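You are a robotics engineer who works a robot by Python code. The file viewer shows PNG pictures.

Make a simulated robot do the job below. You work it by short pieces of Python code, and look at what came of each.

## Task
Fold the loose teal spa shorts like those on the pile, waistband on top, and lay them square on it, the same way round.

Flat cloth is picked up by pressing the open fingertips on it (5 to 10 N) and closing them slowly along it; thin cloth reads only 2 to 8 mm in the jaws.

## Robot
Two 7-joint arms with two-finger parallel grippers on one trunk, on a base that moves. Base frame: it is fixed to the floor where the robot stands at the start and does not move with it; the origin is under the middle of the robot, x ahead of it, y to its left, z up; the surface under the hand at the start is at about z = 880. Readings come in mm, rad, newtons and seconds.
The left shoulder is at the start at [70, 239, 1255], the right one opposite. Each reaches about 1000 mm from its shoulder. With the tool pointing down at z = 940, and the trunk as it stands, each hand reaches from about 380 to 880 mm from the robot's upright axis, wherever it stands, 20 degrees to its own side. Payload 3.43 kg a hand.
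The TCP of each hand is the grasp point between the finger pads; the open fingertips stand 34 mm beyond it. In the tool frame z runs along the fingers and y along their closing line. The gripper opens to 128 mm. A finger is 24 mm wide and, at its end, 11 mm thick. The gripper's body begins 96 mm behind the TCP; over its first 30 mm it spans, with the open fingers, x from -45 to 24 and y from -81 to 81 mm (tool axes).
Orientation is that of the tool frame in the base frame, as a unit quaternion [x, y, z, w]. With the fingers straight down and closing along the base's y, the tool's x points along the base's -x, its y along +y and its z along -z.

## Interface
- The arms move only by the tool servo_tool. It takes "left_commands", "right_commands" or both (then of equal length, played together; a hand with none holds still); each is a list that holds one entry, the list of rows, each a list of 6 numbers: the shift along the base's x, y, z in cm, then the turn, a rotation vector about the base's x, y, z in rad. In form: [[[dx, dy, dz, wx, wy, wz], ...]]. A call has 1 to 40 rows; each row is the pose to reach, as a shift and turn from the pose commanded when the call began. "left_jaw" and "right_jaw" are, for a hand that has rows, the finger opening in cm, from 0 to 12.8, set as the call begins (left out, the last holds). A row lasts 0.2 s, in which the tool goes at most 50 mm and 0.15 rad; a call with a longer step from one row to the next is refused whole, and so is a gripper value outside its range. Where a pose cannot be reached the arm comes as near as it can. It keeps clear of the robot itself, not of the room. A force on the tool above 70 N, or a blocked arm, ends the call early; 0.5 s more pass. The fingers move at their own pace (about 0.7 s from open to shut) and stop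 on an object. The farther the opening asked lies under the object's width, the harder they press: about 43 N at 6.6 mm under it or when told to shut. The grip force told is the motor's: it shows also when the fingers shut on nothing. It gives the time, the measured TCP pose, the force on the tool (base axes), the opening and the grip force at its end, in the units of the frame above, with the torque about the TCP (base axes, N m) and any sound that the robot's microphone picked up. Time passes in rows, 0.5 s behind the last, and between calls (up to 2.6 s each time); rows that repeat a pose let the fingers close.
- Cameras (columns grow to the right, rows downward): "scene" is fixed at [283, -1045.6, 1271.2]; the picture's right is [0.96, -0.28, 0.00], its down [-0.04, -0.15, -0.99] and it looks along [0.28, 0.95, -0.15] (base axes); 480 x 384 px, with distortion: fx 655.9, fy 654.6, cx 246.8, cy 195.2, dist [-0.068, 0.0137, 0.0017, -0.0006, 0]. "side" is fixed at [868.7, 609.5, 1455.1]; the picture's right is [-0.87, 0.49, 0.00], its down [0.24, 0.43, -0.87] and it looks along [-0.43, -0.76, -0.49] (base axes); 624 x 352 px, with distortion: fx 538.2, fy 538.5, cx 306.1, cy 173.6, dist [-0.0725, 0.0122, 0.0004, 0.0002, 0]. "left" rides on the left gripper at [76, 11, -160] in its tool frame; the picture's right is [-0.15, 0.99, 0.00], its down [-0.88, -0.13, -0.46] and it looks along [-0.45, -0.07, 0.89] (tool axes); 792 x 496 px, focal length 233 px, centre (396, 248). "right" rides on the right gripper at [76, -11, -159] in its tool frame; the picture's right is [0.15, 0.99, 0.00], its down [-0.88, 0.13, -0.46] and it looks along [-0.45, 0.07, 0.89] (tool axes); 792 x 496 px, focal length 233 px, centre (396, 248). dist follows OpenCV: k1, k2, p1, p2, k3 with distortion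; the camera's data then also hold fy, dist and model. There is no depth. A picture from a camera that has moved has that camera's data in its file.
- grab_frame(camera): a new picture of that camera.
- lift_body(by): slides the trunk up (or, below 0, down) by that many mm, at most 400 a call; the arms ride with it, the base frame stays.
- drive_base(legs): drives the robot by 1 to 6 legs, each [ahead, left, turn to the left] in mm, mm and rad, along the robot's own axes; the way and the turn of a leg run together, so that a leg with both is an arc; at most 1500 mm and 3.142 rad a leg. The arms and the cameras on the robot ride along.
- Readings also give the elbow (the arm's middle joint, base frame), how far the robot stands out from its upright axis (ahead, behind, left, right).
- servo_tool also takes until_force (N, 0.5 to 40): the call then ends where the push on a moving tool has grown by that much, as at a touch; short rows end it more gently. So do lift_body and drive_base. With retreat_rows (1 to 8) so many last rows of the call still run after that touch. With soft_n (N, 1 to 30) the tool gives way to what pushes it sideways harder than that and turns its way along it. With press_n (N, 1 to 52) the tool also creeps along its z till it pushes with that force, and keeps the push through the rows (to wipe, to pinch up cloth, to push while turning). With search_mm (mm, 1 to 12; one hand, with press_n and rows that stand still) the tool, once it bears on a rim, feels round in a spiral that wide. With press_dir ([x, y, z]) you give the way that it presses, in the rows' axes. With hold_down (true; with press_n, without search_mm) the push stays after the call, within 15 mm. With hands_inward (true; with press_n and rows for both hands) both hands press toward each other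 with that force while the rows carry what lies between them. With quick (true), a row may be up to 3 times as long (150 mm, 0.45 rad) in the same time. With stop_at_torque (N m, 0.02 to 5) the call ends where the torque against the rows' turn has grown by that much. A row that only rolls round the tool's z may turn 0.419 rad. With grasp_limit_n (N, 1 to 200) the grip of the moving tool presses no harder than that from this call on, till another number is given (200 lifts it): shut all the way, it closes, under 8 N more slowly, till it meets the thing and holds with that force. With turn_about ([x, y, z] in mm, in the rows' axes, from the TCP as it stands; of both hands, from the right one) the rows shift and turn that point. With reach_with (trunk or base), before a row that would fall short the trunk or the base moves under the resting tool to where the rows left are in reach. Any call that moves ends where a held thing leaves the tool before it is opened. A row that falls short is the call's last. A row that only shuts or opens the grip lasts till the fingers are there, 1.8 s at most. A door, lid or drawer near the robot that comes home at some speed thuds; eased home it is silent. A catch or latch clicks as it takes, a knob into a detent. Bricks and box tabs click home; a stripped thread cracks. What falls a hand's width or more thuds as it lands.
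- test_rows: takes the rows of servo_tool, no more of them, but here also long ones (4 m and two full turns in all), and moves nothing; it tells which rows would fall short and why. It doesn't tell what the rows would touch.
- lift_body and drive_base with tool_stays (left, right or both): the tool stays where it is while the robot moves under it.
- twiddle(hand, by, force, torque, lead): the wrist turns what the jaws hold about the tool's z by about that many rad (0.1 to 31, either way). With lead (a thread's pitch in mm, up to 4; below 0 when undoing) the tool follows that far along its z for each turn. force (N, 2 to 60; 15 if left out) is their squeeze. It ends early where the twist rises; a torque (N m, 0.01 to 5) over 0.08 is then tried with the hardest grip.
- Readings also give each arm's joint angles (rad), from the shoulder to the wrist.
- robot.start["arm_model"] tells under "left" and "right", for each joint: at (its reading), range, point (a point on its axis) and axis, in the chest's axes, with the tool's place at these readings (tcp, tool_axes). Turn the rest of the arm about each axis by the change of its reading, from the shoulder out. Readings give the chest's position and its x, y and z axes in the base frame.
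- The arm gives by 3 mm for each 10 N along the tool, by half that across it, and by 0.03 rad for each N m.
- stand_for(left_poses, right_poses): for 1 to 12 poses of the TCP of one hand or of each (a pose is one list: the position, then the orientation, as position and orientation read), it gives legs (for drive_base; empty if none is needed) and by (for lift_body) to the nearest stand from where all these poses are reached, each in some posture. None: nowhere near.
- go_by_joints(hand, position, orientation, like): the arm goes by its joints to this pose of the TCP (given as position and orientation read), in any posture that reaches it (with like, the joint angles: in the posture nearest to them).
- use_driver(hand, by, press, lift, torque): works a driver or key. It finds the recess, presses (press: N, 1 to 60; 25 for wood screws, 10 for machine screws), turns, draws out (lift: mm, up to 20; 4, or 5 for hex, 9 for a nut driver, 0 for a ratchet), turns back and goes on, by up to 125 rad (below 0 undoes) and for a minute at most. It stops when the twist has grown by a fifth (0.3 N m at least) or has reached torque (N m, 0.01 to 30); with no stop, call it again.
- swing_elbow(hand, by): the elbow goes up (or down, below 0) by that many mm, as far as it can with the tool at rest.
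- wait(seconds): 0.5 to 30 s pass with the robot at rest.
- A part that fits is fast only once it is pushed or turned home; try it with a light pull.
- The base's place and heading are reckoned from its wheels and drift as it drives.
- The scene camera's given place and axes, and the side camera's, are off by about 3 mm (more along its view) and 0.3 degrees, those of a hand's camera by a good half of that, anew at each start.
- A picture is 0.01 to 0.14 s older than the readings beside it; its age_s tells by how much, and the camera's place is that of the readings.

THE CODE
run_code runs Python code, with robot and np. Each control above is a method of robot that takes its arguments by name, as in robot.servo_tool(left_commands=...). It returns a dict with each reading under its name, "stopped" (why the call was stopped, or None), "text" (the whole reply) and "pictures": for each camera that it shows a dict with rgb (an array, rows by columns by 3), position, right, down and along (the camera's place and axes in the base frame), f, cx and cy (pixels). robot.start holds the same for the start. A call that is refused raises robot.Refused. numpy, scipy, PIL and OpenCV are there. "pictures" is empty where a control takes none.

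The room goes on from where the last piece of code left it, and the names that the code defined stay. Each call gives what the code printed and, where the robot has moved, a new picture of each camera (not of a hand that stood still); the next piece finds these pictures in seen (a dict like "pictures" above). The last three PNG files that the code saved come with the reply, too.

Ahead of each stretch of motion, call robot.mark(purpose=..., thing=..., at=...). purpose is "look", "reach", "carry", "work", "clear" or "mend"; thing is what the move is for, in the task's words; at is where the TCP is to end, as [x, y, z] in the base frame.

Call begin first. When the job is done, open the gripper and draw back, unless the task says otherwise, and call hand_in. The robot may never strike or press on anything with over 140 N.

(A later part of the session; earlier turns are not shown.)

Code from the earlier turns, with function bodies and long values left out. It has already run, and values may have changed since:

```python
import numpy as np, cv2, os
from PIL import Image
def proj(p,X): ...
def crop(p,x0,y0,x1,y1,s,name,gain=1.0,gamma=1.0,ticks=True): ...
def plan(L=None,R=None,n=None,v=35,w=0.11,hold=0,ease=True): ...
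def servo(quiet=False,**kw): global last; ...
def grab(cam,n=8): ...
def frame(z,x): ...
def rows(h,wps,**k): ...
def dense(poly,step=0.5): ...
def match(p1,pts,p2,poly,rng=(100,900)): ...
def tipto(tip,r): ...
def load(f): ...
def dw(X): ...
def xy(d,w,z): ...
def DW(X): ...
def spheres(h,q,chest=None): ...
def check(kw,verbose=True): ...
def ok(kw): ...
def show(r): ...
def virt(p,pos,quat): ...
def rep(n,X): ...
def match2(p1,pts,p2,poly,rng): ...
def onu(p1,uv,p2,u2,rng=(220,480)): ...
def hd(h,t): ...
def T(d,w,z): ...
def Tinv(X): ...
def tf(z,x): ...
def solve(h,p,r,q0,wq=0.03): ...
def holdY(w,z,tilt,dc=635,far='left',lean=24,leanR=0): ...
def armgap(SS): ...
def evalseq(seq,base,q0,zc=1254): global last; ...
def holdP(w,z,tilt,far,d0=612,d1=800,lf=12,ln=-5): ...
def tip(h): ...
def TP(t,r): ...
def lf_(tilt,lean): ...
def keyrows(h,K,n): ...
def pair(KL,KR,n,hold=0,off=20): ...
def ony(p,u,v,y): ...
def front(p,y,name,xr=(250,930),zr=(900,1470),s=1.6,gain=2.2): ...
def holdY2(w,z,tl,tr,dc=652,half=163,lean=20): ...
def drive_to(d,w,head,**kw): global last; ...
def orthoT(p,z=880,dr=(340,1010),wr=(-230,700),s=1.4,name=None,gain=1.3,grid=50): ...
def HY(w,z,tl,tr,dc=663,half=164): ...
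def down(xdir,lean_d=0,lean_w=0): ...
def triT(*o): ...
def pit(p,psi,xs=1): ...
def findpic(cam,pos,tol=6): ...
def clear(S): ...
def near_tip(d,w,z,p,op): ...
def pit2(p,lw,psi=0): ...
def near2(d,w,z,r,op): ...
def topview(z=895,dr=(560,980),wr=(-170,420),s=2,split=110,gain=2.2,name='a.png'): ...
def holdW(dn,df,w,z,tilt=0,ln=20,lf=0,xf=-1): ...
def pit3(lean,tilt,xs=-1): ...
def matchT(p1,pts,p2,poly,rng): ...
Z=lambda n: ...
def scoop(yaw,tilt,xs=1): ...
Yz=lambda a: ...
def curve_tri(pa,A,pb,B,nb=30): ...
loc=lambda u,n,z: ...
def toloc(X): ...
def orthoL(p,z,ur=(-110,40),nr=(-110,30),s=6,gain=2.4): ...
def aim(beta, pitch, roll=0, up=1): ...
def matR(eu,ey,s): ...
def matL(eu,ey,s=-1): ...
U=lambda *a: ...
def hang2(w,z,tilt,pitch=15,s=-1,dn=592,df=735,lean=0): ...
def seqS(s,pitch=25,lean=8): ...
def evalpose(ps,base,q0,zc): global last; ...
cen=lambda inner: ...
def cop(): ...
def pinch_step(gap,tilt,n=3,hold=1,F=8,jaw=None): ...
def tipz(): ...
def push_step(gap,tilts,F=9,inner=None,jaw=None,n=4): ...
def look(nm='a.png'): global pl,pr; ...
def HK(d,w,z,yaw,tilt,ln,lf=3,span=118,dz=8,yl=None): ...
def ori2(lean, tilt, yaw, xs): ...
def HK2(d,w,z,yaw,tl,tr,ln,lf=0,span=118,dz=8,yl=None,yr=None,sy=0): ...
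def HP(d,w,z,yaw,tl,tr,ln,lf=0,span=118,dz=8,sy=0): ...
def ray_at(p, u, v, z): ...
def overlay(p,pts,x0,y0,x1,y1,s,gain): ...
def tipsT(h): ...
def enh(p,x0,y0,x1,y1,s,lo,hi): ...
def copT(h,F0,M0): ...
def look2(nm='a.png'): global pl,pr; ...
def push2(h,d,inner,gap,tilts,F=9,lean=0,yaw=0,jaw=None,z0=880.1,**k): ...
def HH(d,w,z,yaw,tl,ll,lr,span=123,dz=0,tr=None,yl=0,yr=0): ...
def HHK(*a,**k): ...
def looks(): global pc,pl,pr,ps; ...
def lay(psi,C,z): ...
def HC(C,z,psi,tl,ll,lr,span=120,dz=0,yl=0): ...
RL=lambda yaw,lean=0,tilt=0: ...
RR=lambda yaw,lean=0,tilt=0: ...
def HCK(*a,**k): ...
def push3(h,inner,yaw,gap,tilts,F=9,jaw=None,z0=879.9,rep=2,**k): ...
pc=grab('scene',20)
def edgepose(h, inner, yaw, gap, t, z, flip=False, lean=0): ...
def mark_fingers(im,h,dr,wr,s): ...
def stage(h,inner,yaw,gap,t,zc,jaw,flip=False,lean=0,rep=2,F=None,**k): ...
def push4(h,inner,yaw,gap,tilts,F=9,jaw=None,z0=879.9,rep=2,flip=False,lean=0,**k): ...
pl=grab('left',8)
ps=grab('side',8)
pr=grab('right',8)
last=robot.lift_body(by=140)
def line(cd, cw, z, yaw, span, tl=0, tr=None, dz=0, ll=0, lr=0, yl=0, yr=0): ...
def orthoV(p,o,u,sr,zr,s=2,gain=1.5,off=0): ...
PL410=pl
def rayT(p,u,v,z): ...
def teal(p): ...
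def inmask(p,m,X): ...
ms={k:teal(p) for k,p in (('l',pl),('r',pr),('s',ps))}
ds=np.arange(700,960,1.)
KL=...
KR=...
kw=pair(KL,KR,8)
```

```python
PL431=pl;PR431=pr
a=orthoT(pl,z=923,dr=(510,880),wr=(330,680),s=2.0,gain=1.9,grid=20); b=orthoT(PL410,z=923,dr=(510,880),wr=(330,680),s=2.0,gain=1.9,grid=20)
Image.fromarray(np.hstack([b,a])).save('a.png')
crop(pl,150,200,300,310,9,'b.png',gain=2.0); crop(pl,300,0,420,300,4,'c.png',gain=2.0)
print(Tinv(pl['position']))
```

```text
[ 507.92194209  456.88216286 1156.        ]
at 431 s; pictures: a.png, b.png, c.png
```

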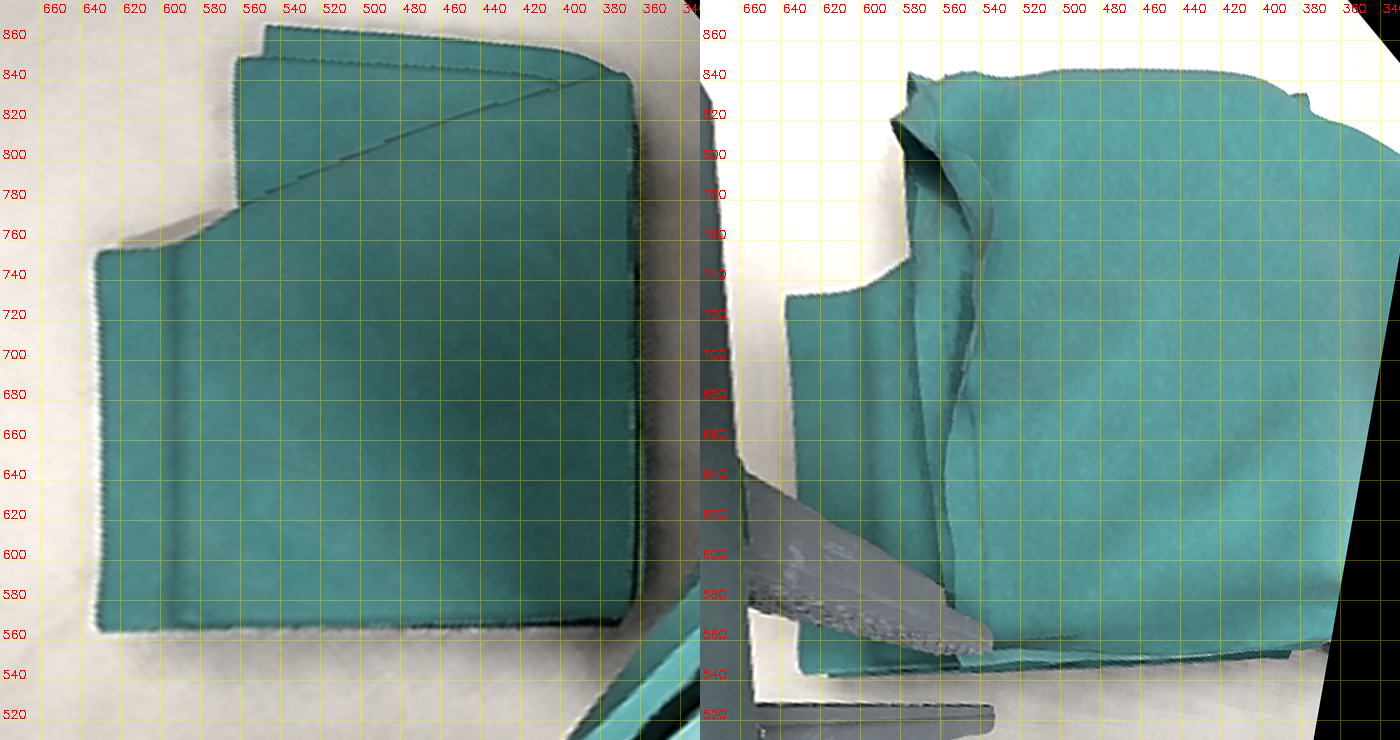

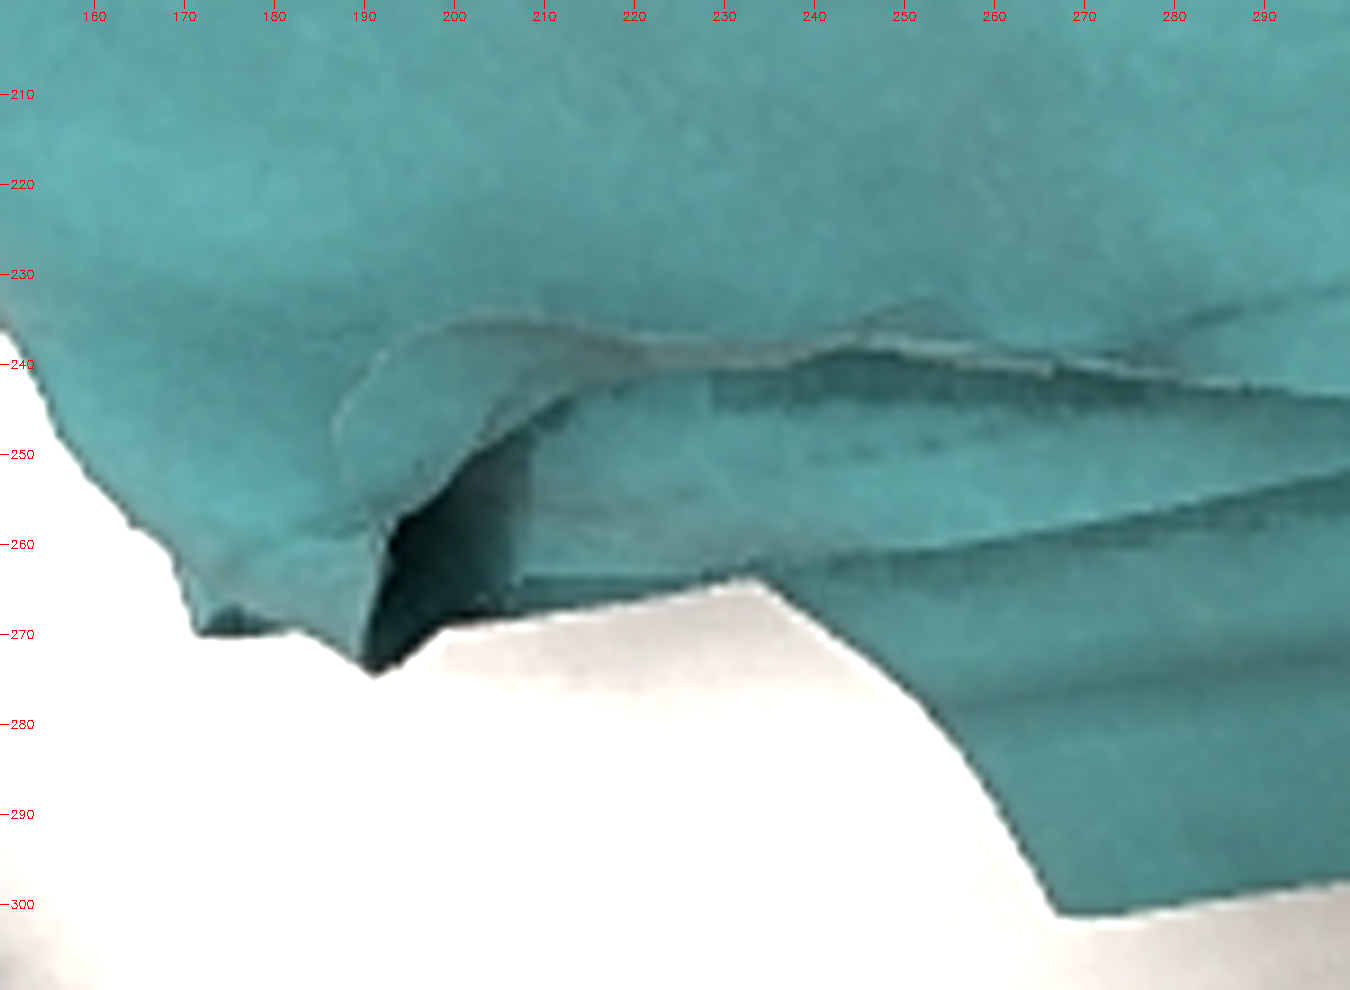

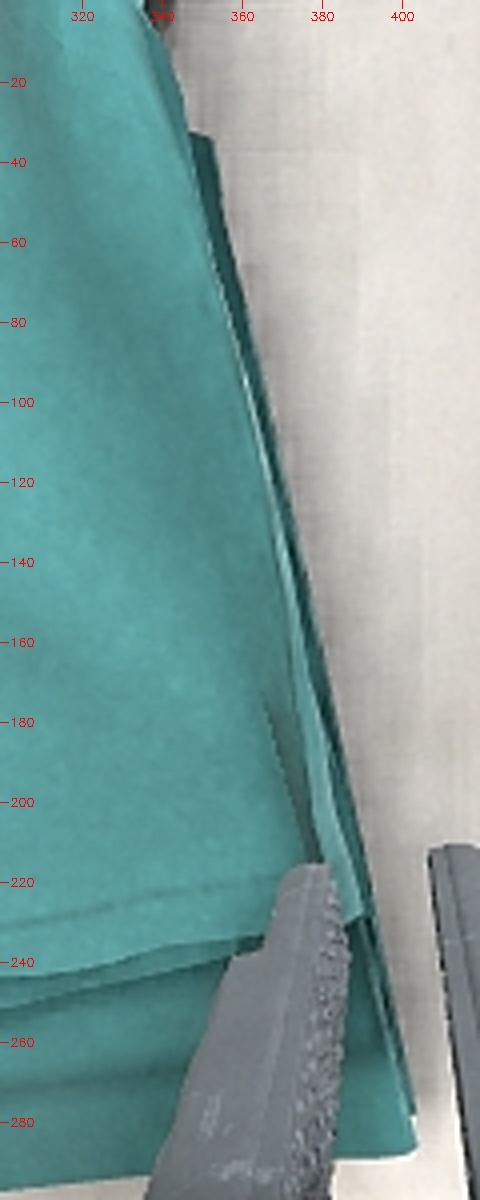

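```python
qg={'left':[1.4,0.0,-1.9,1.2,-1.7,1.3,-1.7],'right':[1.5,0.5,-1.8,1.5,-1.7,1.3,1.4]}
qe={'left':[1.4,0.7,-1.8,1.9,-1.8,1.3,-1.9],'right':[1.5,-0.1,-1.8,0.6,-1.6,1.4,0.9]}
PG={'left':(T(575,150,883),RL(0,2,12.5)),'right':(T(715,163,883),RR(0,-2,12.5))}
PG0={'left':(T(575,125,884),RL(0,2,5)),'right':(T(715,163,883),RR(0,-2,12.5))}
PE={'left':(T(573,580,942),RL(2,6,-10)),'right':(T(713,586,942),RR(2,0,-10))}
PS={'left':(T(572,625,942),RL(2,6,3)),'right':(T(712,631,942),RR(2,0,3))}
for B in [(24,196,-2.3),(50,196,5),(55,196,10),(55,230,10),(55,170,14),(55,196,14),(59,199,18.56),(59,170,18.56),(59,150,22)]:
    s=str(B)
    for nm,P_,q in(('g0',PG0,qg),('g',PG,qg),('e',PE,qe),('s',PS,qe)):
        r=[evalpose(P_,B,q,z) for z in (1270,)]
        s+=' | '+nm+' '+' '.join('e%.0f c%.0f a%.0f h%.0f L4 %.1f R4 %.1f'%(e,cl,ga,gh,Q['left'][3],Q['right'][3]) for e,cl,ga,gh,Q in r)
    print(s)
```

```text
(24, 196, -2.3) | g0 e0 c93 a15 h23 L4 1.4 R4 1.4 | g e0 c93 a10 h23 L4 1.4 R4 1.4 | e e135 c118 a34 h2 L4 1.8 R4 0.7 | s e124 c117 a27 h7 L4 1.8 R4 0.7
(50, 196, 5) | g0 e0 c60 a25 h23 L4 1.4 R4 1.7 | g e0 c60 a23 h23 L4 1.4 R4 1.7 | e e77 c118 a21 h8 L4 1.8 R4 0.5 | s e65 c122 a20 h7 L4 1.8 R4 0.5
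(55, 196, 10) | g0 e0 c54 a27 h23 L4 1.3 R4 1.8 | g e5 c54 a28 h25 L4 1.3 R4 1.8 | e e47 c118 a20 h10 L4 1.8 R4 0.4 | s e34 c124 a19 h14 L4 1.8 R4 0.4
(55, 230, 10) | g0 e27 c67 a42 h34 L4 1.4 R4 1.8 | g e36 c67 a45 h37 L4 1.4 R4 1.8 | e e20 c118 a20 h20 L4 1.8 R4 0.3 | s e8 c125 a17 h27 L4 1.8 R4 0.3
(55, 170, 14) | g0 e3 c44 a31 h24 L4 1.3 R4 1.8 | g e12 c44 a35 h28 L4 1.4 R4 1.8 | e e47 c118 a18 h9 L4 1.7 R4 0.3 | s e35 c124 a16 h13 L4 1.7 R4 0.3
(55, 196, 14) | g0 e26 c53 a46 h35 L4 1.4 R4 1.8 | g e34 c53 a49 h38 L4 1.4 R4 1.8 | e e27 c118 a17 h16 L4 1.7 R4 0.2 | s e15 c125 a15 h22 L4 1.7 R4 0.2
(59, 199, 18.56) | g0 e59 c53 a69 h56 L4 1.4 R4 1.9 | g e68 c53 a71 h58 L4 1.4 R4 1.9 | e e3 c118 a15 h30 L4 1.6 R4 0.2 | s e0 c125 a30 h32 L4 1.6 R4 0.5
(59, 170, 18.56) | g0 e34 c43 a54 h41 L4 1.4 R4 1.9 | g e43 c43 a57 h44 L4 1.4 R4 1.9 | e e25 c118 a17 h17 L4 1.6 R4 0.2 | s e14 c125 a16 h23 L4 1.6 R4 0.2
(59, 150, 22) | g0 e42 c39 a60 h47 L4 1.4 R4 1.9 | g e50 c39 a63 h50 L4 1.4 R4 1.9 | e e26 c118 a17 h17 L4 1.5 R4 0.2 | s e15 c125 a17 h23 L4 1.5 R4 0.2
at 431 s; pictures: none, as the robot has not moved
```

```python
robot.mark(purpose='work',thing='spa shorts, smooth the raised hem corner',at=T(835,562,1005).tolist())
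KL=[TP(T(620,518,972),RL(90,0,-11)),TP(T(690,515,952),RL(90,0,-16)),TP(T(735,530,944.5),RL(90,0,-19)),TP(T(785,551,944),RL(90,0,-20)),TP(T(835,566,944),RL(90,0,-20)),TP(T(848,566,975),RL(90,0,-20))]
KR=[TP(T(560,138,948),RR(-72,0,5)),TP(T(605,136,962),RR(-55,0,5)),TP(T(650,135,965),RR(-38,0,4)),TP(T(688,135,960),RR(-21,-1,4)),TP(T(710,135,950),RR(-7,-2,4)),TP(T(716,135,940),RR(0,-2,5))]
kw=pair(KL,KR,16)
if ok(kw): servo(**kw,right_jaw=6.2)
looks()
crop(pc,200,200,345,340,7,'c.png',gain=1.5); orthoT(pl,z=930,dr=(500,930),wr=(320,680),s=2.5,name='b.png',gain=1.9,grid=20)
dr,wr=(510,820),(60,330); Image.fromarray(mark_fingers(orthoT(pr,z=886,dr=dr,wr=wr,s=3.3,gain=1.7,grid=20),'right',dr,wr,3.3)).save('a.png')
```

```text
grip distance [388. 385. 386. 397. 414. 435. 449. 452.]
max step 3.03 0.038 total turn 0.27
max step 2.08 0.134 total turn 1.47
rows 16 arm-arm 203 at 5 ik err {'left': np.float64(0.0), 'right': np.float64(0.0)} {'left': [1.39, 0.37, -1.71, 0.82, -1.67, 0.97, -1.22], 'right': [1.15, 0.5, -1.35, 1.36, -1.85, 1.45, 0.97]}
every row is in reach
t 435.4 stopped None
left [931.2, 391.2, 1006.8] [-0.624, 0.762, -0.134, 0.111] F [0.8, 0.0, -0.2] w 20.1 0.0 elbow [547.0, 541.0, 1319.0] q [1.391, 0.396, -1.698, 0.867, -1.709, 0.981, -1.189]
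right [730.1, -12.0, 972.8] [0.994, -0.098, -0.015, -0.045] F [0.0, 0.1, 1.1] w 61.7 0.0 elbow [471.0, -251.0, 1239.9] q [1.14, 0.508, -1.328, 1.379, -1.868, 1.466, 0.984]
at 435 s; pictures: scene, right, left, side, c.png, b.png, a.png
```

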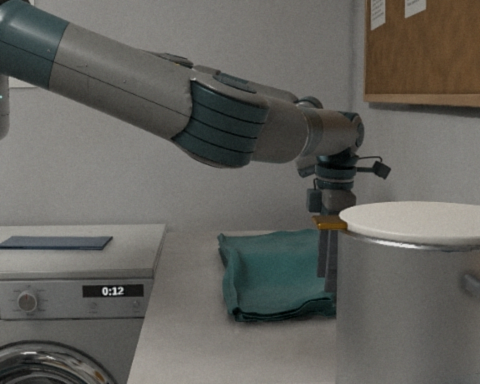

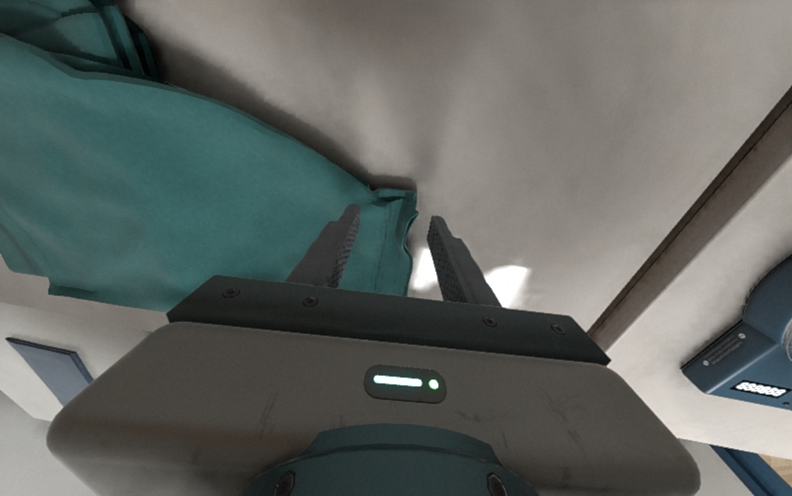

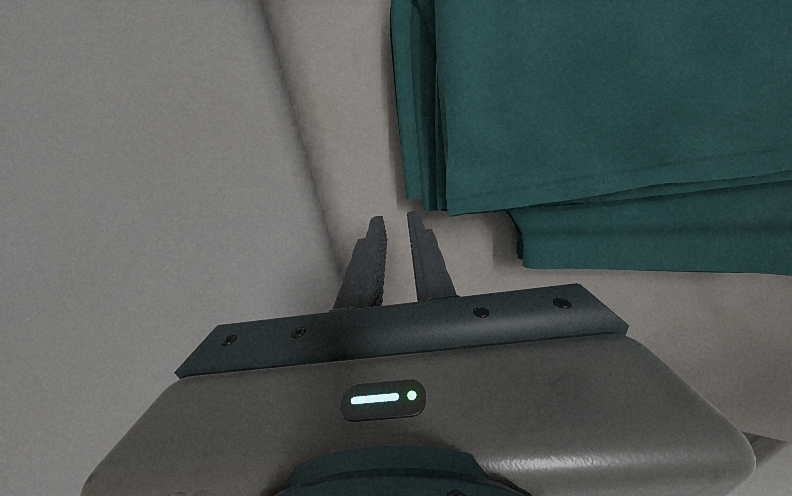

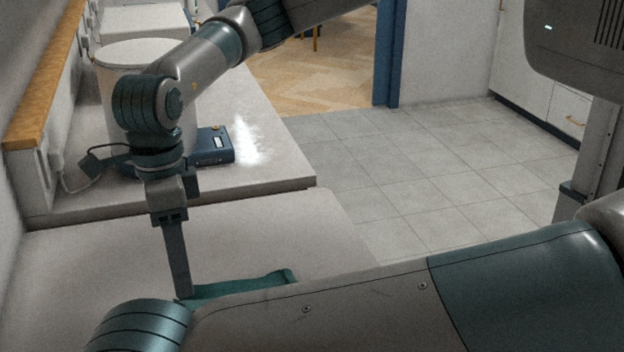

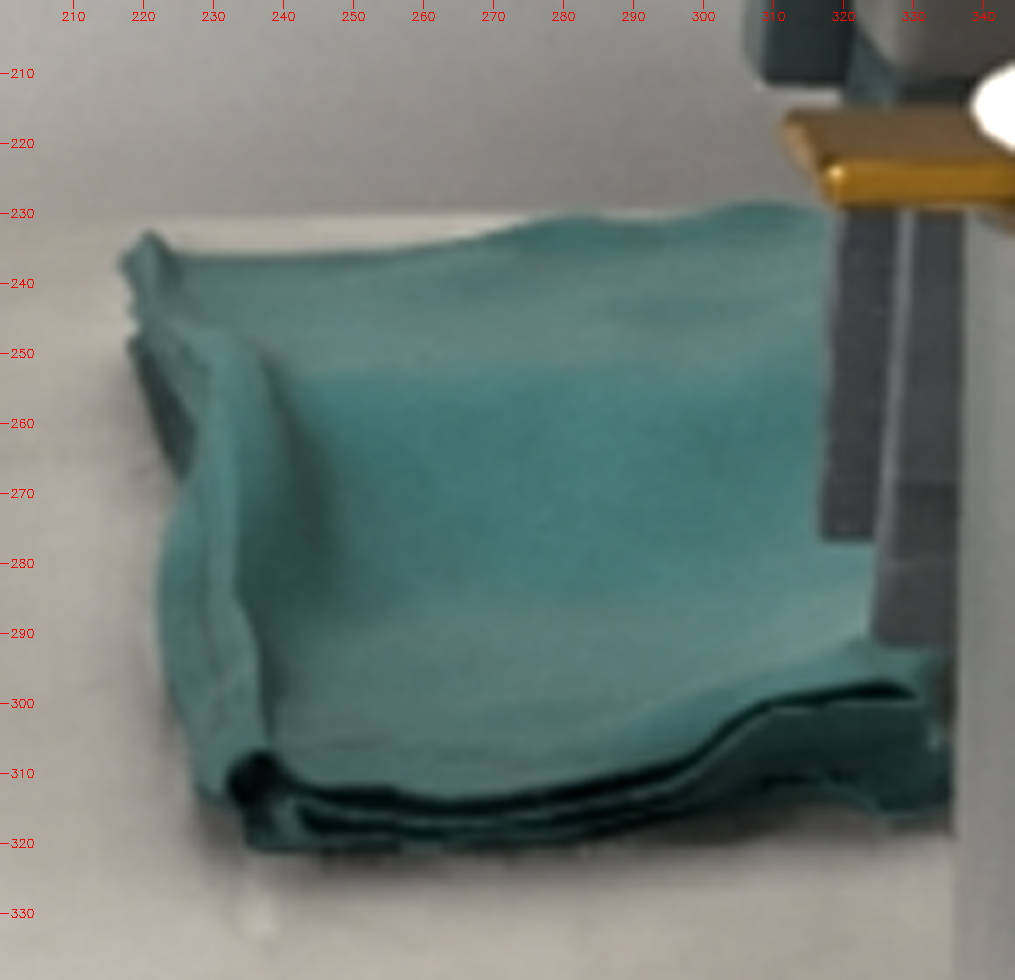

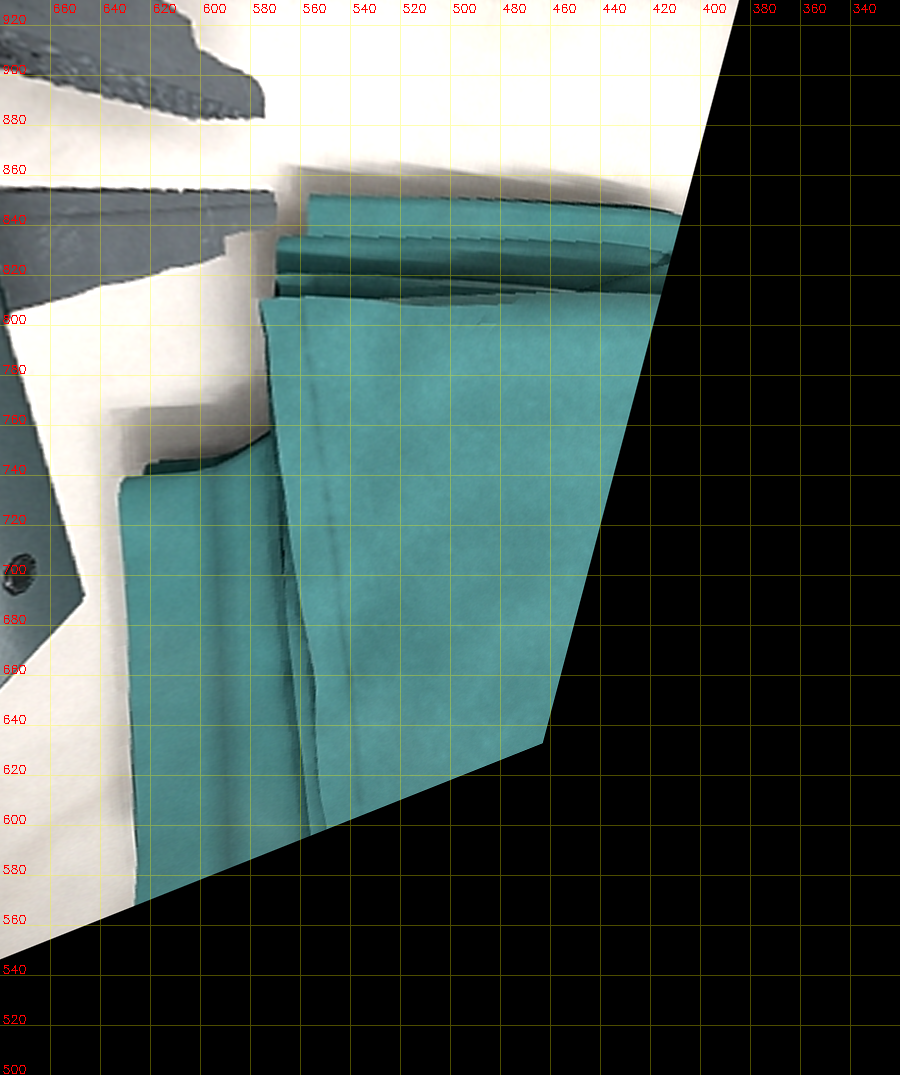

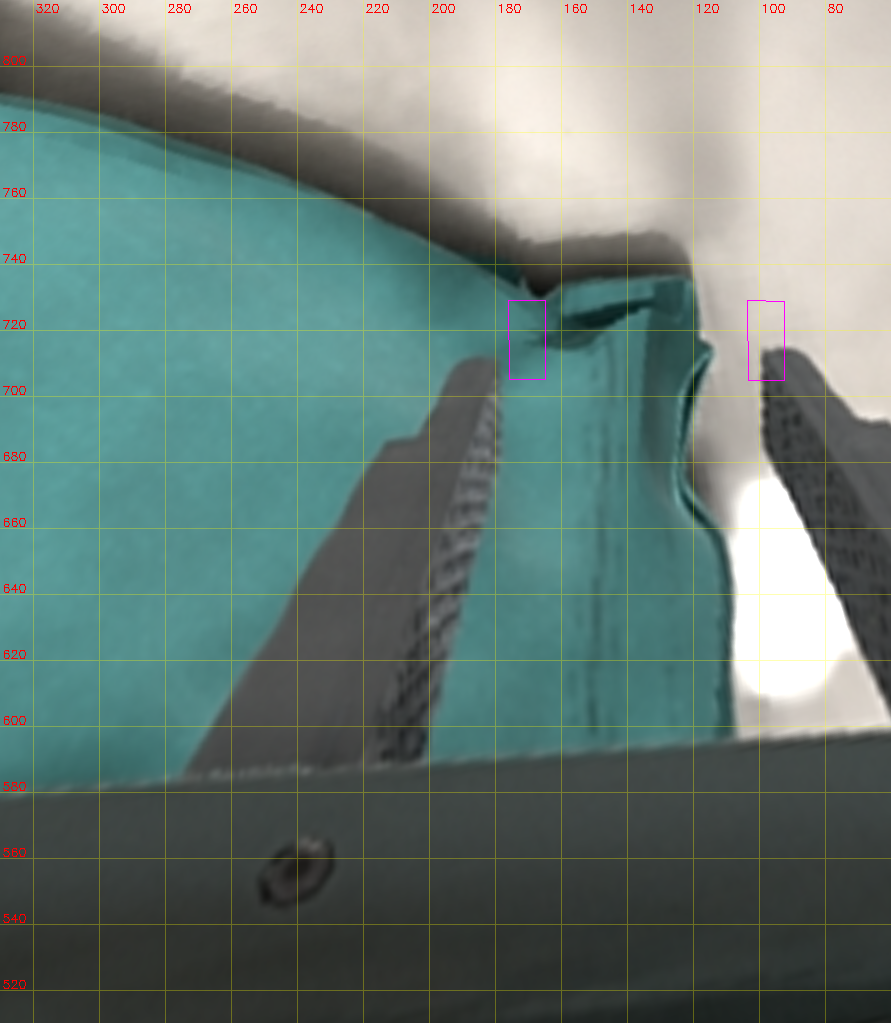

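```python
B=(24,196,-2.3); q0={'left':last['left_joint angles'],'right':last['right_joint angles']}
for zc in (1395,1300):
  print(zc)
  seq=[('wait',{'left':(T(570,330,1010),RL(10,2,5)),'right':(T(705,136,884),RR(0,0,5))}),
   ('lg0',{'left':(T(574,128,884),RL(0,2,5)),'right':(T(705,163,886),RR(0,-10,12.5))}),
   ('lg',{'left':(T(574,155,883),RL(0,2,12.5)),'right':(T(705,163,886),RR(0,-10,12.5))}),
   ('up',{'left':(T(574,215,1020),RL(0,8,8)),'right':(T(705,220,1020),RR(0,-4,8))}),
   ('apex',{'left':(T(574,330,1100),RL(0,10,3)),'right':(T(705,335,1100),RR(0,-2,3))})]
  evalseq(seq,B,q0,zc)
for B2 in [(59,199,18.56),(55,225,16),(55,240,13),(55,250,16)]:
  for zc in (1395,1300):
    print(B2,zc)
    seq=[('apex',{'left':(T(574,330,1100),RL(0,10,3)),'right':(T(705,335,1100),RR(0,-2,3))}),
     ('end',{'left':(T(574,575,942),RL(2,10,-10)),'right':(T(705,580,942),RR(2,-2,-10))}),
     ('str',{'left':(T(574,620,942),RL(2,10,0)),'right':(T(705,625,942),RR(2,-2,0))})]
    evalseq(seq,B2,{'left':[1.6,0.2,-1.8,1.6,-1.6,1.4,-2.2],'right':[1.5,0.5,-1.8,1.4,-1.7,1.3,1.3]},zc)
```

```text
1395
wait: l q[1.6, 0.3, -1.9, 1.8, -1.7, 1.3, -1.6] e0/0.00 pile199 | r q[1.1, 0.5, -1.4, 1.4, -1.9, 1.4, 1.0] e0/0.00 table110 | arms 104 hands 91
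lg0: l q[1.3, -0.2, -2.0, 1.3, -1.8, 1.3, -1.8] e0/0.00 table110 | r q[1.1, 0.4, -1.3, 1.1, -1.7, 1.4, 0.8] e0/0.00 table102 | arms 15 hands 51
lg: l q[1.3, -0.2, -2.0, 1.2, -1.7, 1.3, -1.8] e0/0.00 table100 | r q[1.1, 0.4, -1.3, 1.1, -1.7, 1.4, 0.8] e0/0.00 table102 | arms 10 hands 51
up: l q[1.6, 0.0, -1.9, 1.7, -1.7, 1.4, -1.6] e0/0.00 pile236 | r q[1.2, 0.4, -1.3, 1.4, -1.8, 1.6, 1.1] e0/0.00 board138 | arms 39 hands 51
apex: l q[1.7, 0.4, -1.8, 2.0, -1.7, 1.4, -1.7] e0/0.00 pile287 | r q[1.4, 0.1, -1.3, 1.1, -1.8, 1.7, 1.2] e0/0.00 board143 | arms 47 hands 51
1300
wait: l q[1.7, 0.3, -1.8, 1.8, -1.5, 1.5, -1.7] e0/0.00 pile199 | r q[1.2, 0.5, -1.3, 1.5, -1.9, 1.5, 1.1] e0/0.00 urn96 | arms 104 hands 91
lg0: l q[1.5, -0.1, -1.9, 1.4, -1.7, 1.4, -1.7] e0/0.00 table110 | r q[1.2, 0.5, -1.2, 1.3, -1.7, 1.5, 0.9] e0/0.00 table102 | arms 25 hands 51
lg: l q[1.5, -0.2, -1.9, 1.4, -1.7, 1.4, -1.7] e0/0.00 table100 | r q[1.2, 0.5, -1.2, 1.3, -1.7, 1.5, 0.9] e0/0.00 table102 | arms 19 hands 51
up: l q[1.7, 0.1, -1.8, 1.7, -1.6, 1.5, -1.6] e0/0.00 pile236 | r q[1.4, 0.4, -1.2, 1.4, -1.7, 1.7, 1.1] e0/0.00 urn138 | arms 43 hands 51
apex: l q[1.8, 0.4, -1.7, 1.9, -1.6, 1.5, -1.8] e0/0.00 pile287 | r q[1.5, 0.1, -1.3, 1.1, -1.7, 1.8, 1.2] e0/0.00 board143 | arms 49 hands 51
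(59, 199, 18.56) 1395
apex: l q[1.6, -0.0, -1.7, 1.8, -1.7, 1.4, -1.9] e0/0.00 pile287 | r q[1.6, 0.7, -1.7, 1.7, -1.5, 1.4, 1.5] e0/0.00 board143 | arms 64 hands 51
end: l q[1.4, 0.5, -1.8, 1.6, -1.7, 1.0, -2.5] e0/0.00 pile117 | r q[1.3, -0.3, -1.7, 0.2, -1.6, 1.5, 1.0] e13/0.03 pile122 | arms 32 hands 39
str: l q[1.4, 0.5, -1.9, 1.6, -1.8, 1.1, -2.4] e0/0.00 pile128 | r q[1.3, -0.3, -1.7, 0.2, -1.6, 1.3, 1.0] e12/0.03 pile130 | arms 32 hands 40
(59, 199, 18.56) 1300
apex: l q[1.8, -0.0, -1.6, 1.7, -1.5, 1.5, -1.9] e0/0.00 pile287 | r q[1.8, 0.7, -1.7, 1.7, -1.4, 1.5, 1.5] e0/0.00 board143 | arms 64 hands 51
end: l q[1.5, 0.5, -1.7, 1.7, -1.6, 1.1, -2.4] e0/0.00 pile117 | r q[1.5, -0.3, -1.8, 0.2, -1.5, 1.6, 1.0] e2/0.00 pile118 | arms 32 hands 49
str: l q[1.5, 0.5, -1.8, 1.7, -1.7, 1.2, -2.4] e0/0.00 pile128 | r q[1.5, -0.3, -1.7, 0.2, -1.4, 1.5, 1.0] e1/0.00 pile128 | arms 32 hands 50
(55, 225, 16) 1395
apex: l q[1.6, -0.0, -1.7, 1.8, -1.7, 1.4, -1.8] e0/0.00 pile287 | r q[1.6, 0.7, -1.7, 1.7, -1.5, 1.4, 1.5] e0/0.00 board143 | arms 64 hands 51
end: l q[1.4, 0.5, -1.8, 1.6, -1.8, 1.0, -2.4] e0/0.00 pile117 | r q[1.3, -0.3, -1.8, 0.2, -1.6, 1.5, 1.0] e9/0.02 pile121 | arms 30 hands 43
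str: l q[1.4, 0.5, -1.9, 1.6, -1.9, 1.1, -2.3] e0/0.00 pile128 | r q[1.3, -0.3, -1.7, 0.2, -1.5, 1.3, 0.9] e8/0.02 pile129 | arms 29 hands 43
(55, 225, 16) 1300
apex: l q[1.8, -0.0, -1.6, 1.7, -1.5, 1.5, -1.9] e0/0.00 pile287 | r q[1.8, 0.7, -1.7, 1.7, -1.4, 1.5, 1.5] e0/0.00 board143 | arms 64 hands 51
end: l q[1.5, 0.5, -1.7, 1.7, -1.7, 1.1, -2.4] e0/0.00 pile117 | r q[1.5, -0.2, -1.8, 0.4, -1.5, 1.6, 1.1] e0/0.00 pile118 | arms 40 hands 51
str: l q[1.6, 0.5, -1.8, 1.7, -1.8, 1.2, -2.3] e0/0.00 pile128 | r q[1.5, -0.2, -1.7, 0.4, -1.5, 1.4, 1.1] e0/0.00 pile128 | arms 41 hands 51
(55, 240, 13) 1395
apex: l q[1.6, -0.0, -1.7, 1.8, -1.7, 1.4, -1.8] e0/0.00 pile287 | r q[1.6, 0.6, -1.7, 1.7, -1.5, 1.4, 1.4] e0/0.00 board143 | arms 64 hands 51
end: l q[1.4, 0.6, -1.8, 1.7, -1.8, 1.0, -2.3] e0/0.00 pile117 | r q[1.3, -0.3, -1.8, 0.2, -1.6, 1.5, 0.9] e9/0.02 pile121 | arms 28 hands 42
str: l q[1.4, 0.5, -1.9, 1.7, -1.9, 1.1, -2.3] e0/0.00 pile128 | r q[1.3, -0.3, -1.7, 0.2, -1.5, 1.3, 0.9] e9/0.02 pile129 | arms 28 hands 42
(55, 240, 13) 1300
apex: l q[1.8, 0.0, -1.6, 1.8, -1.5, 1.5, -1.8] e0/0.00 pile287 | r q[1.7, 0.6, -1.7, 1.7, -1.4, 1.5, 1.4] e0/0.00 board143 | arms 63 hands 51
end: l q[1.5, 0.6, -1.8, 1.8, -1.7, 1.1, -2.3] e0/0.00 pile117 | r q[1.5, -0.3, -1.8, 0.3, -1.5, 1.6, 1.0] e0/0.00 pile118 | arms 36 hands 51
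str: l q[1.6, 0.6, -1.8, 1.8, -1.8, 1.2, -2.3] e0/0.00 pile128 | r q[1.5, -0.3, -1.7, 0.3, -1.5, 1.5, 1.0] e0/0.00 pile128 | arms 37 hands 51
(55, 250, 16) 1395
apex: l q[1.6, -0.1, -1.7, 1.7, -1.7, 1.4, -1.8] e0/0.00 pile287 | r q[1.6, 0.7, -1.7, 1.7, -1.5, 1.4, 1.5] e0/0.00 board143 | arms 64 hands 51
end: l q[1.4, 0.5, -1.8, 1.7, -1.8, 1.0, -2.3] e0/0.00 pile117 | r q[1.3, -0.2, -1.8, 0.4, -1.5, 1.5, 1.1] e0/0.00 pile118 | arms 41 hands 51
str: l q[1.4, 0.5, -1.9, 1.7, -1.9, 1.1, -2.3] e0/0.00 pile128 | r q[1.3, -0.2, -1.7, 0.4, -1.5, 1.3, 1.1] e0/0.00 pile128 | arms 43 hands 51
(55, 250, 16) 1300
apex: l q[1.8, -0.1, -1.6, 1.7, -1.5, 1.5, -1.8] e0/0.00 pile287 | r q[1.8, 0.7, -1.7, 1.7, -1.4, 1.5, 1.5] e0/0.00 board143 | arms 64 hands 51
end: l q[1.5, 0.5, -1.7, 1.8, -1.7, 1.1, -2.3] e0/0.00 pile117 | r q[1.5, -0.1, -1.8, 0.7, -1.5, 1.6, 1.2] e0/0.00 pile118 | arms 53 hands 51
str: l q[1.6, 0.5, -1.8, 1.8, -1.8, 1.2, -2.3] e0/0.00 pile128 | r q[1.5, -0.1, -1.7, 0.7, -1.5, 1.4, 1.2] e0/0.00 pile128 | arms 53 hands 51
at 435 s; pictures: none, as the robot has not moved
```

```python
robot.mark(purpose='reach',thing='spa shorts, side corners of the waistband',at=T(705,133,918).tolist())
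IR=(705,168)
KL=[TP(T(790,535,1005),RL(75,0,-14)),TP(T(680,450,1020),RL(45,2,-5)),TP(T(590,350,1015),RL(15,3,3))]
e=edgepose('right',IR,180,62,5,922,flip=True)
KR=[edgepose('right',(711,167),180,62,5,936,flip=True,lean=1.3),edgepose('right',(707,168),180,62,5,929,flip=True,lean=0.6),e]
kw=pair(KL,KR,13)
if ok(kw): servo(**kw,left_jaw=6.2)
F0R=np.array(last['right_force']);M0R=np.array(last['right_ft_torque'])
looks(); tipsT('right')
dr,wr=(640,780),(70,230); Image.fromarray(mark_fingers(orthoT(pr,z=890,dr=dr,wr=wr,s=6,gain=1.7,grid=20),'right',dr,wr,6)).save('a.png')
orthoT(pl,z=928,dr=(480,880),wr=(60,680),s=2,name='b.png',gain=1.9,grid=20); crop(ps,130,230,350,352,6,'c.png',gain=1.7)
```

```text
grip distance [449. 435. 409. 361. 315. 282. 260.]
max step 4.13 0.15 total turn 1.35
max step 0.25 0.004 total turn 0.04
rows 13 arm-arm 97 at 12 ik err {'left': np.float64(0.0), 'right': np.float64(0.0)} {'left': [1.54, 0.37, -1.83, 1.75, -1.71, 1.36, -1.62], 'right': [1.11, 0.52, -1.34, 1.42, -1.92, 1.42, 1.03]}
every row is in reach
t 439.1 stopped None
left [645.4, 225.5, 1049.1] [-0.033, 0.999, 0.028, 0.024] F [0.4, 0.4, 0.0] w 62.1 0.0 elbow [558.0, 530.0, 1381.0] q [1.557, 0.367, -1.85, 1.765, -1.698, 1.347, -1.611]
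right [717.0, -5.7, 956.6] [0.994, -0.098, 0.004, -0.044] F [0.1, -0.2, 0.6] w 61.7 0.2 elbow [464.0, -258.0, 1232.0] q [1.117, 0.525, -1.361, 1.447, -1.913, 1.417, 1.044]
right [[704.2, 179.6, 926.4], [704.2, 168.6, 925.5], [704.2, 107.2, 920.0], [704.2, 96.2, 919.0]] F [ 0.1 -0.2  0.6] M [0.05, 0.02, -0.03]
at 439 s; pictures: scene, right, left, side, a.png, b.png, c.png
```

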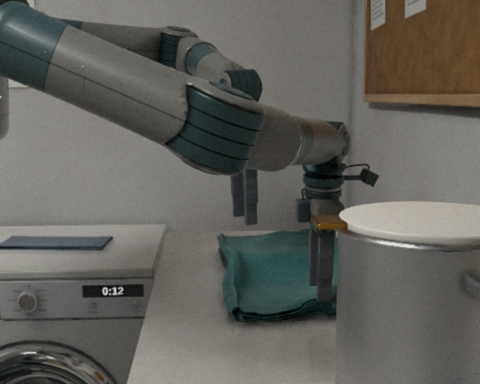

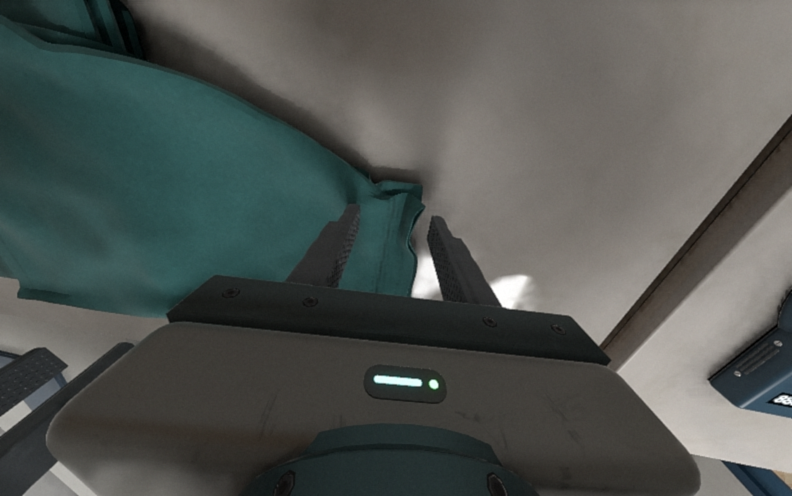

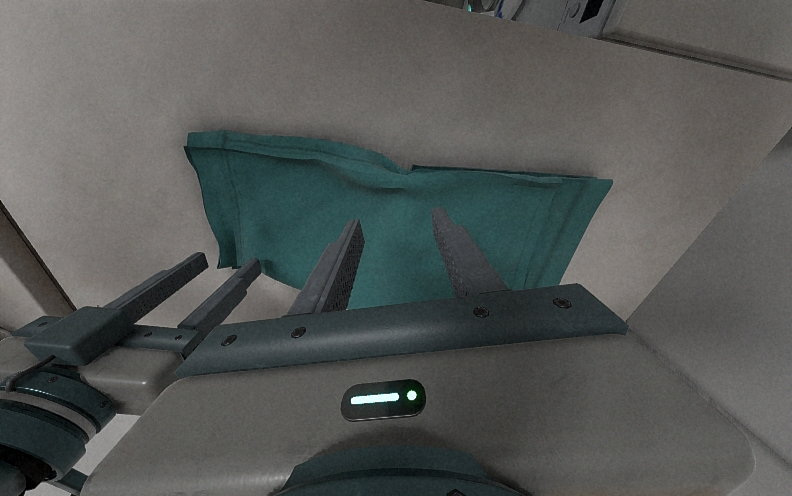

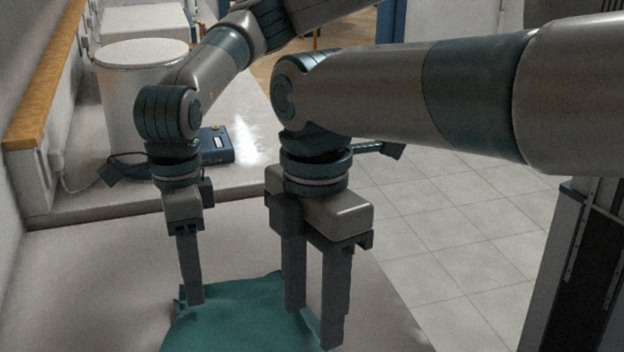

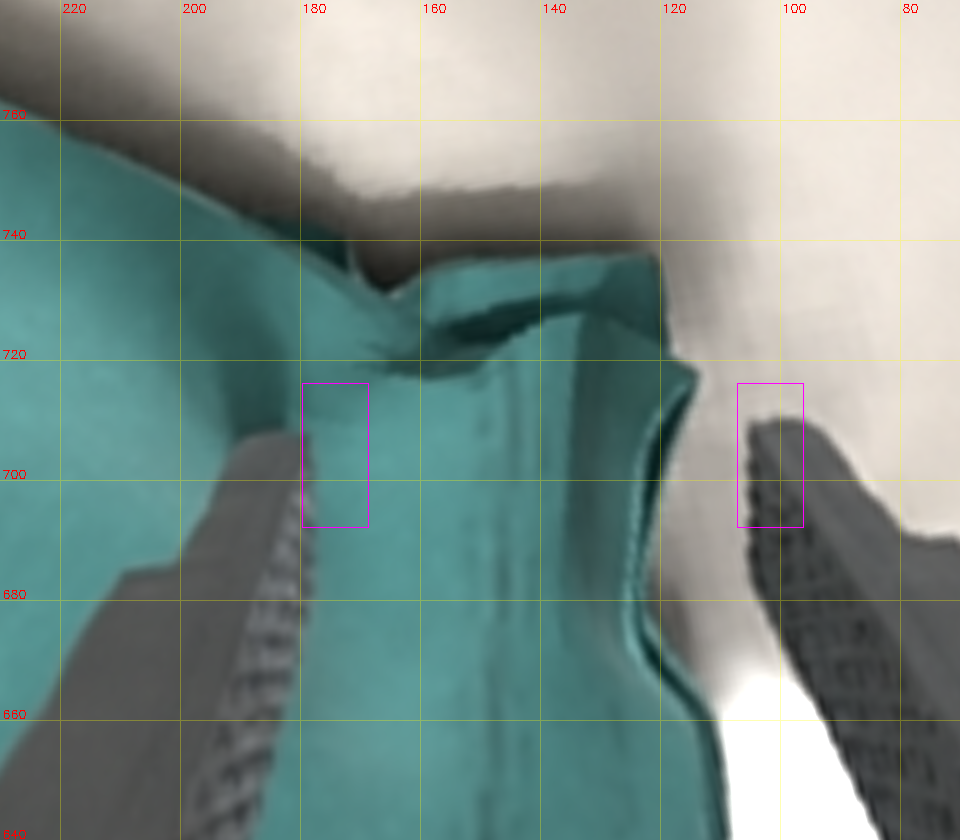

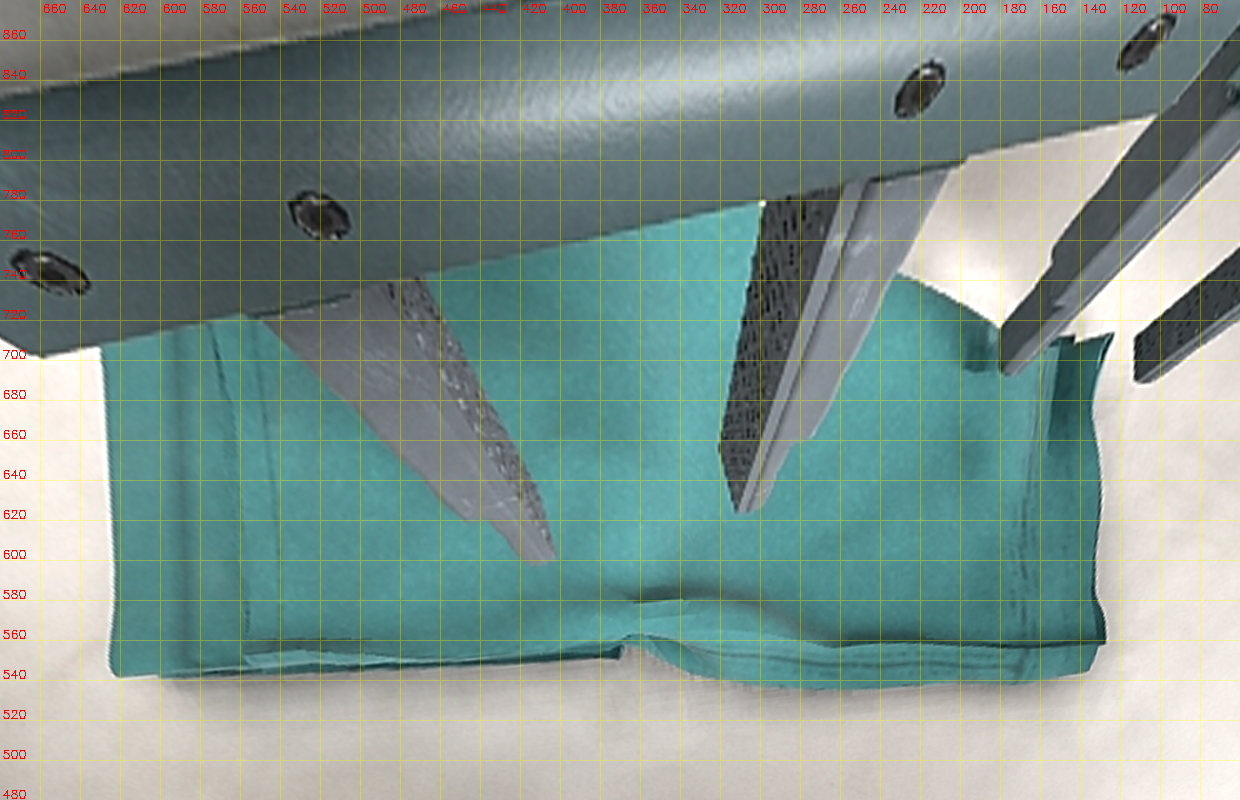

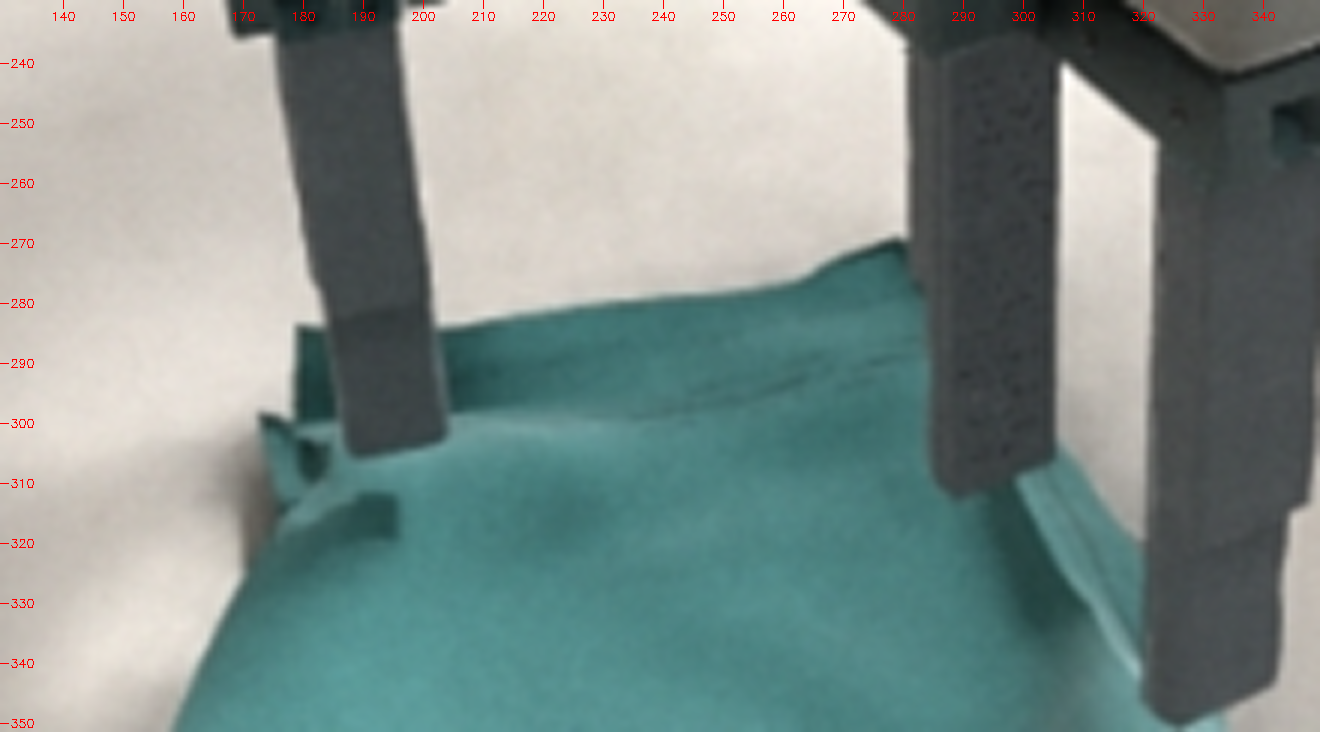

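```python
IR=(705,165)
kw=plan(R=[edgepose('right',IR,180,62,5,905,flip=True),edgepose('right',IR,180,62,5,880,flip=True)],n=8,ease=False)
servo(**kw,until_force=7); copT('right',F0R,M0R)
pr=grab('right',8); crop(pr,320,150,480,280,7,'a.png',gain=1.8); pc=grab('scene',8); crop(pc,270,270,345,340,10,'c.png',gain=1.6)
```

```text
t 441.7 stopped stopped in row 8 (right hand): the force on the tool changed by as much as was asked; the commanded pose now lies on the row's line, as far along as the tool got
left [645.3, 225.6, 1048.9] [-0.033, 0.999, 0.028, 0.024] F [0.0, -0.4, -0.2] w 62.1 0.0 elbow [558.0, 530.0, 1381.0] q [1.557, 0.367, -1.85, 1.765, -1.698, 1.346, -1.611]
right [717.8, -9.4, 918.3] [0.994, -0.097, 0.004, -0.045] F [-0.1, -0.6, 2.9] w 61.7 0.3 elbow [459.0, -251.0, 1215.0] q [1.072, 0.51, -1.374, 1.382, -1.941, 1.356, 1.002]
  ! stopped in row 8 (right hand): the force on the tool changed by as much as was asked; the commanded pose now lies on the row's line, as far along as the tool got
right F d,w,z -0.1 -0.4 2.3 CoP d,w from tip centre -23.0 83.0
right [[705.6, 176.2, 888.2], [705.6, 165.2, 887.2], [705.8, 103.8, 881.7], [705.8, 92.8, 880.7]] F [-0.1 -0.6  2.9] M [0.24, 0.04, 0.0]
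at 442 s; pictures: scene, right, side, a.png, c.png
```

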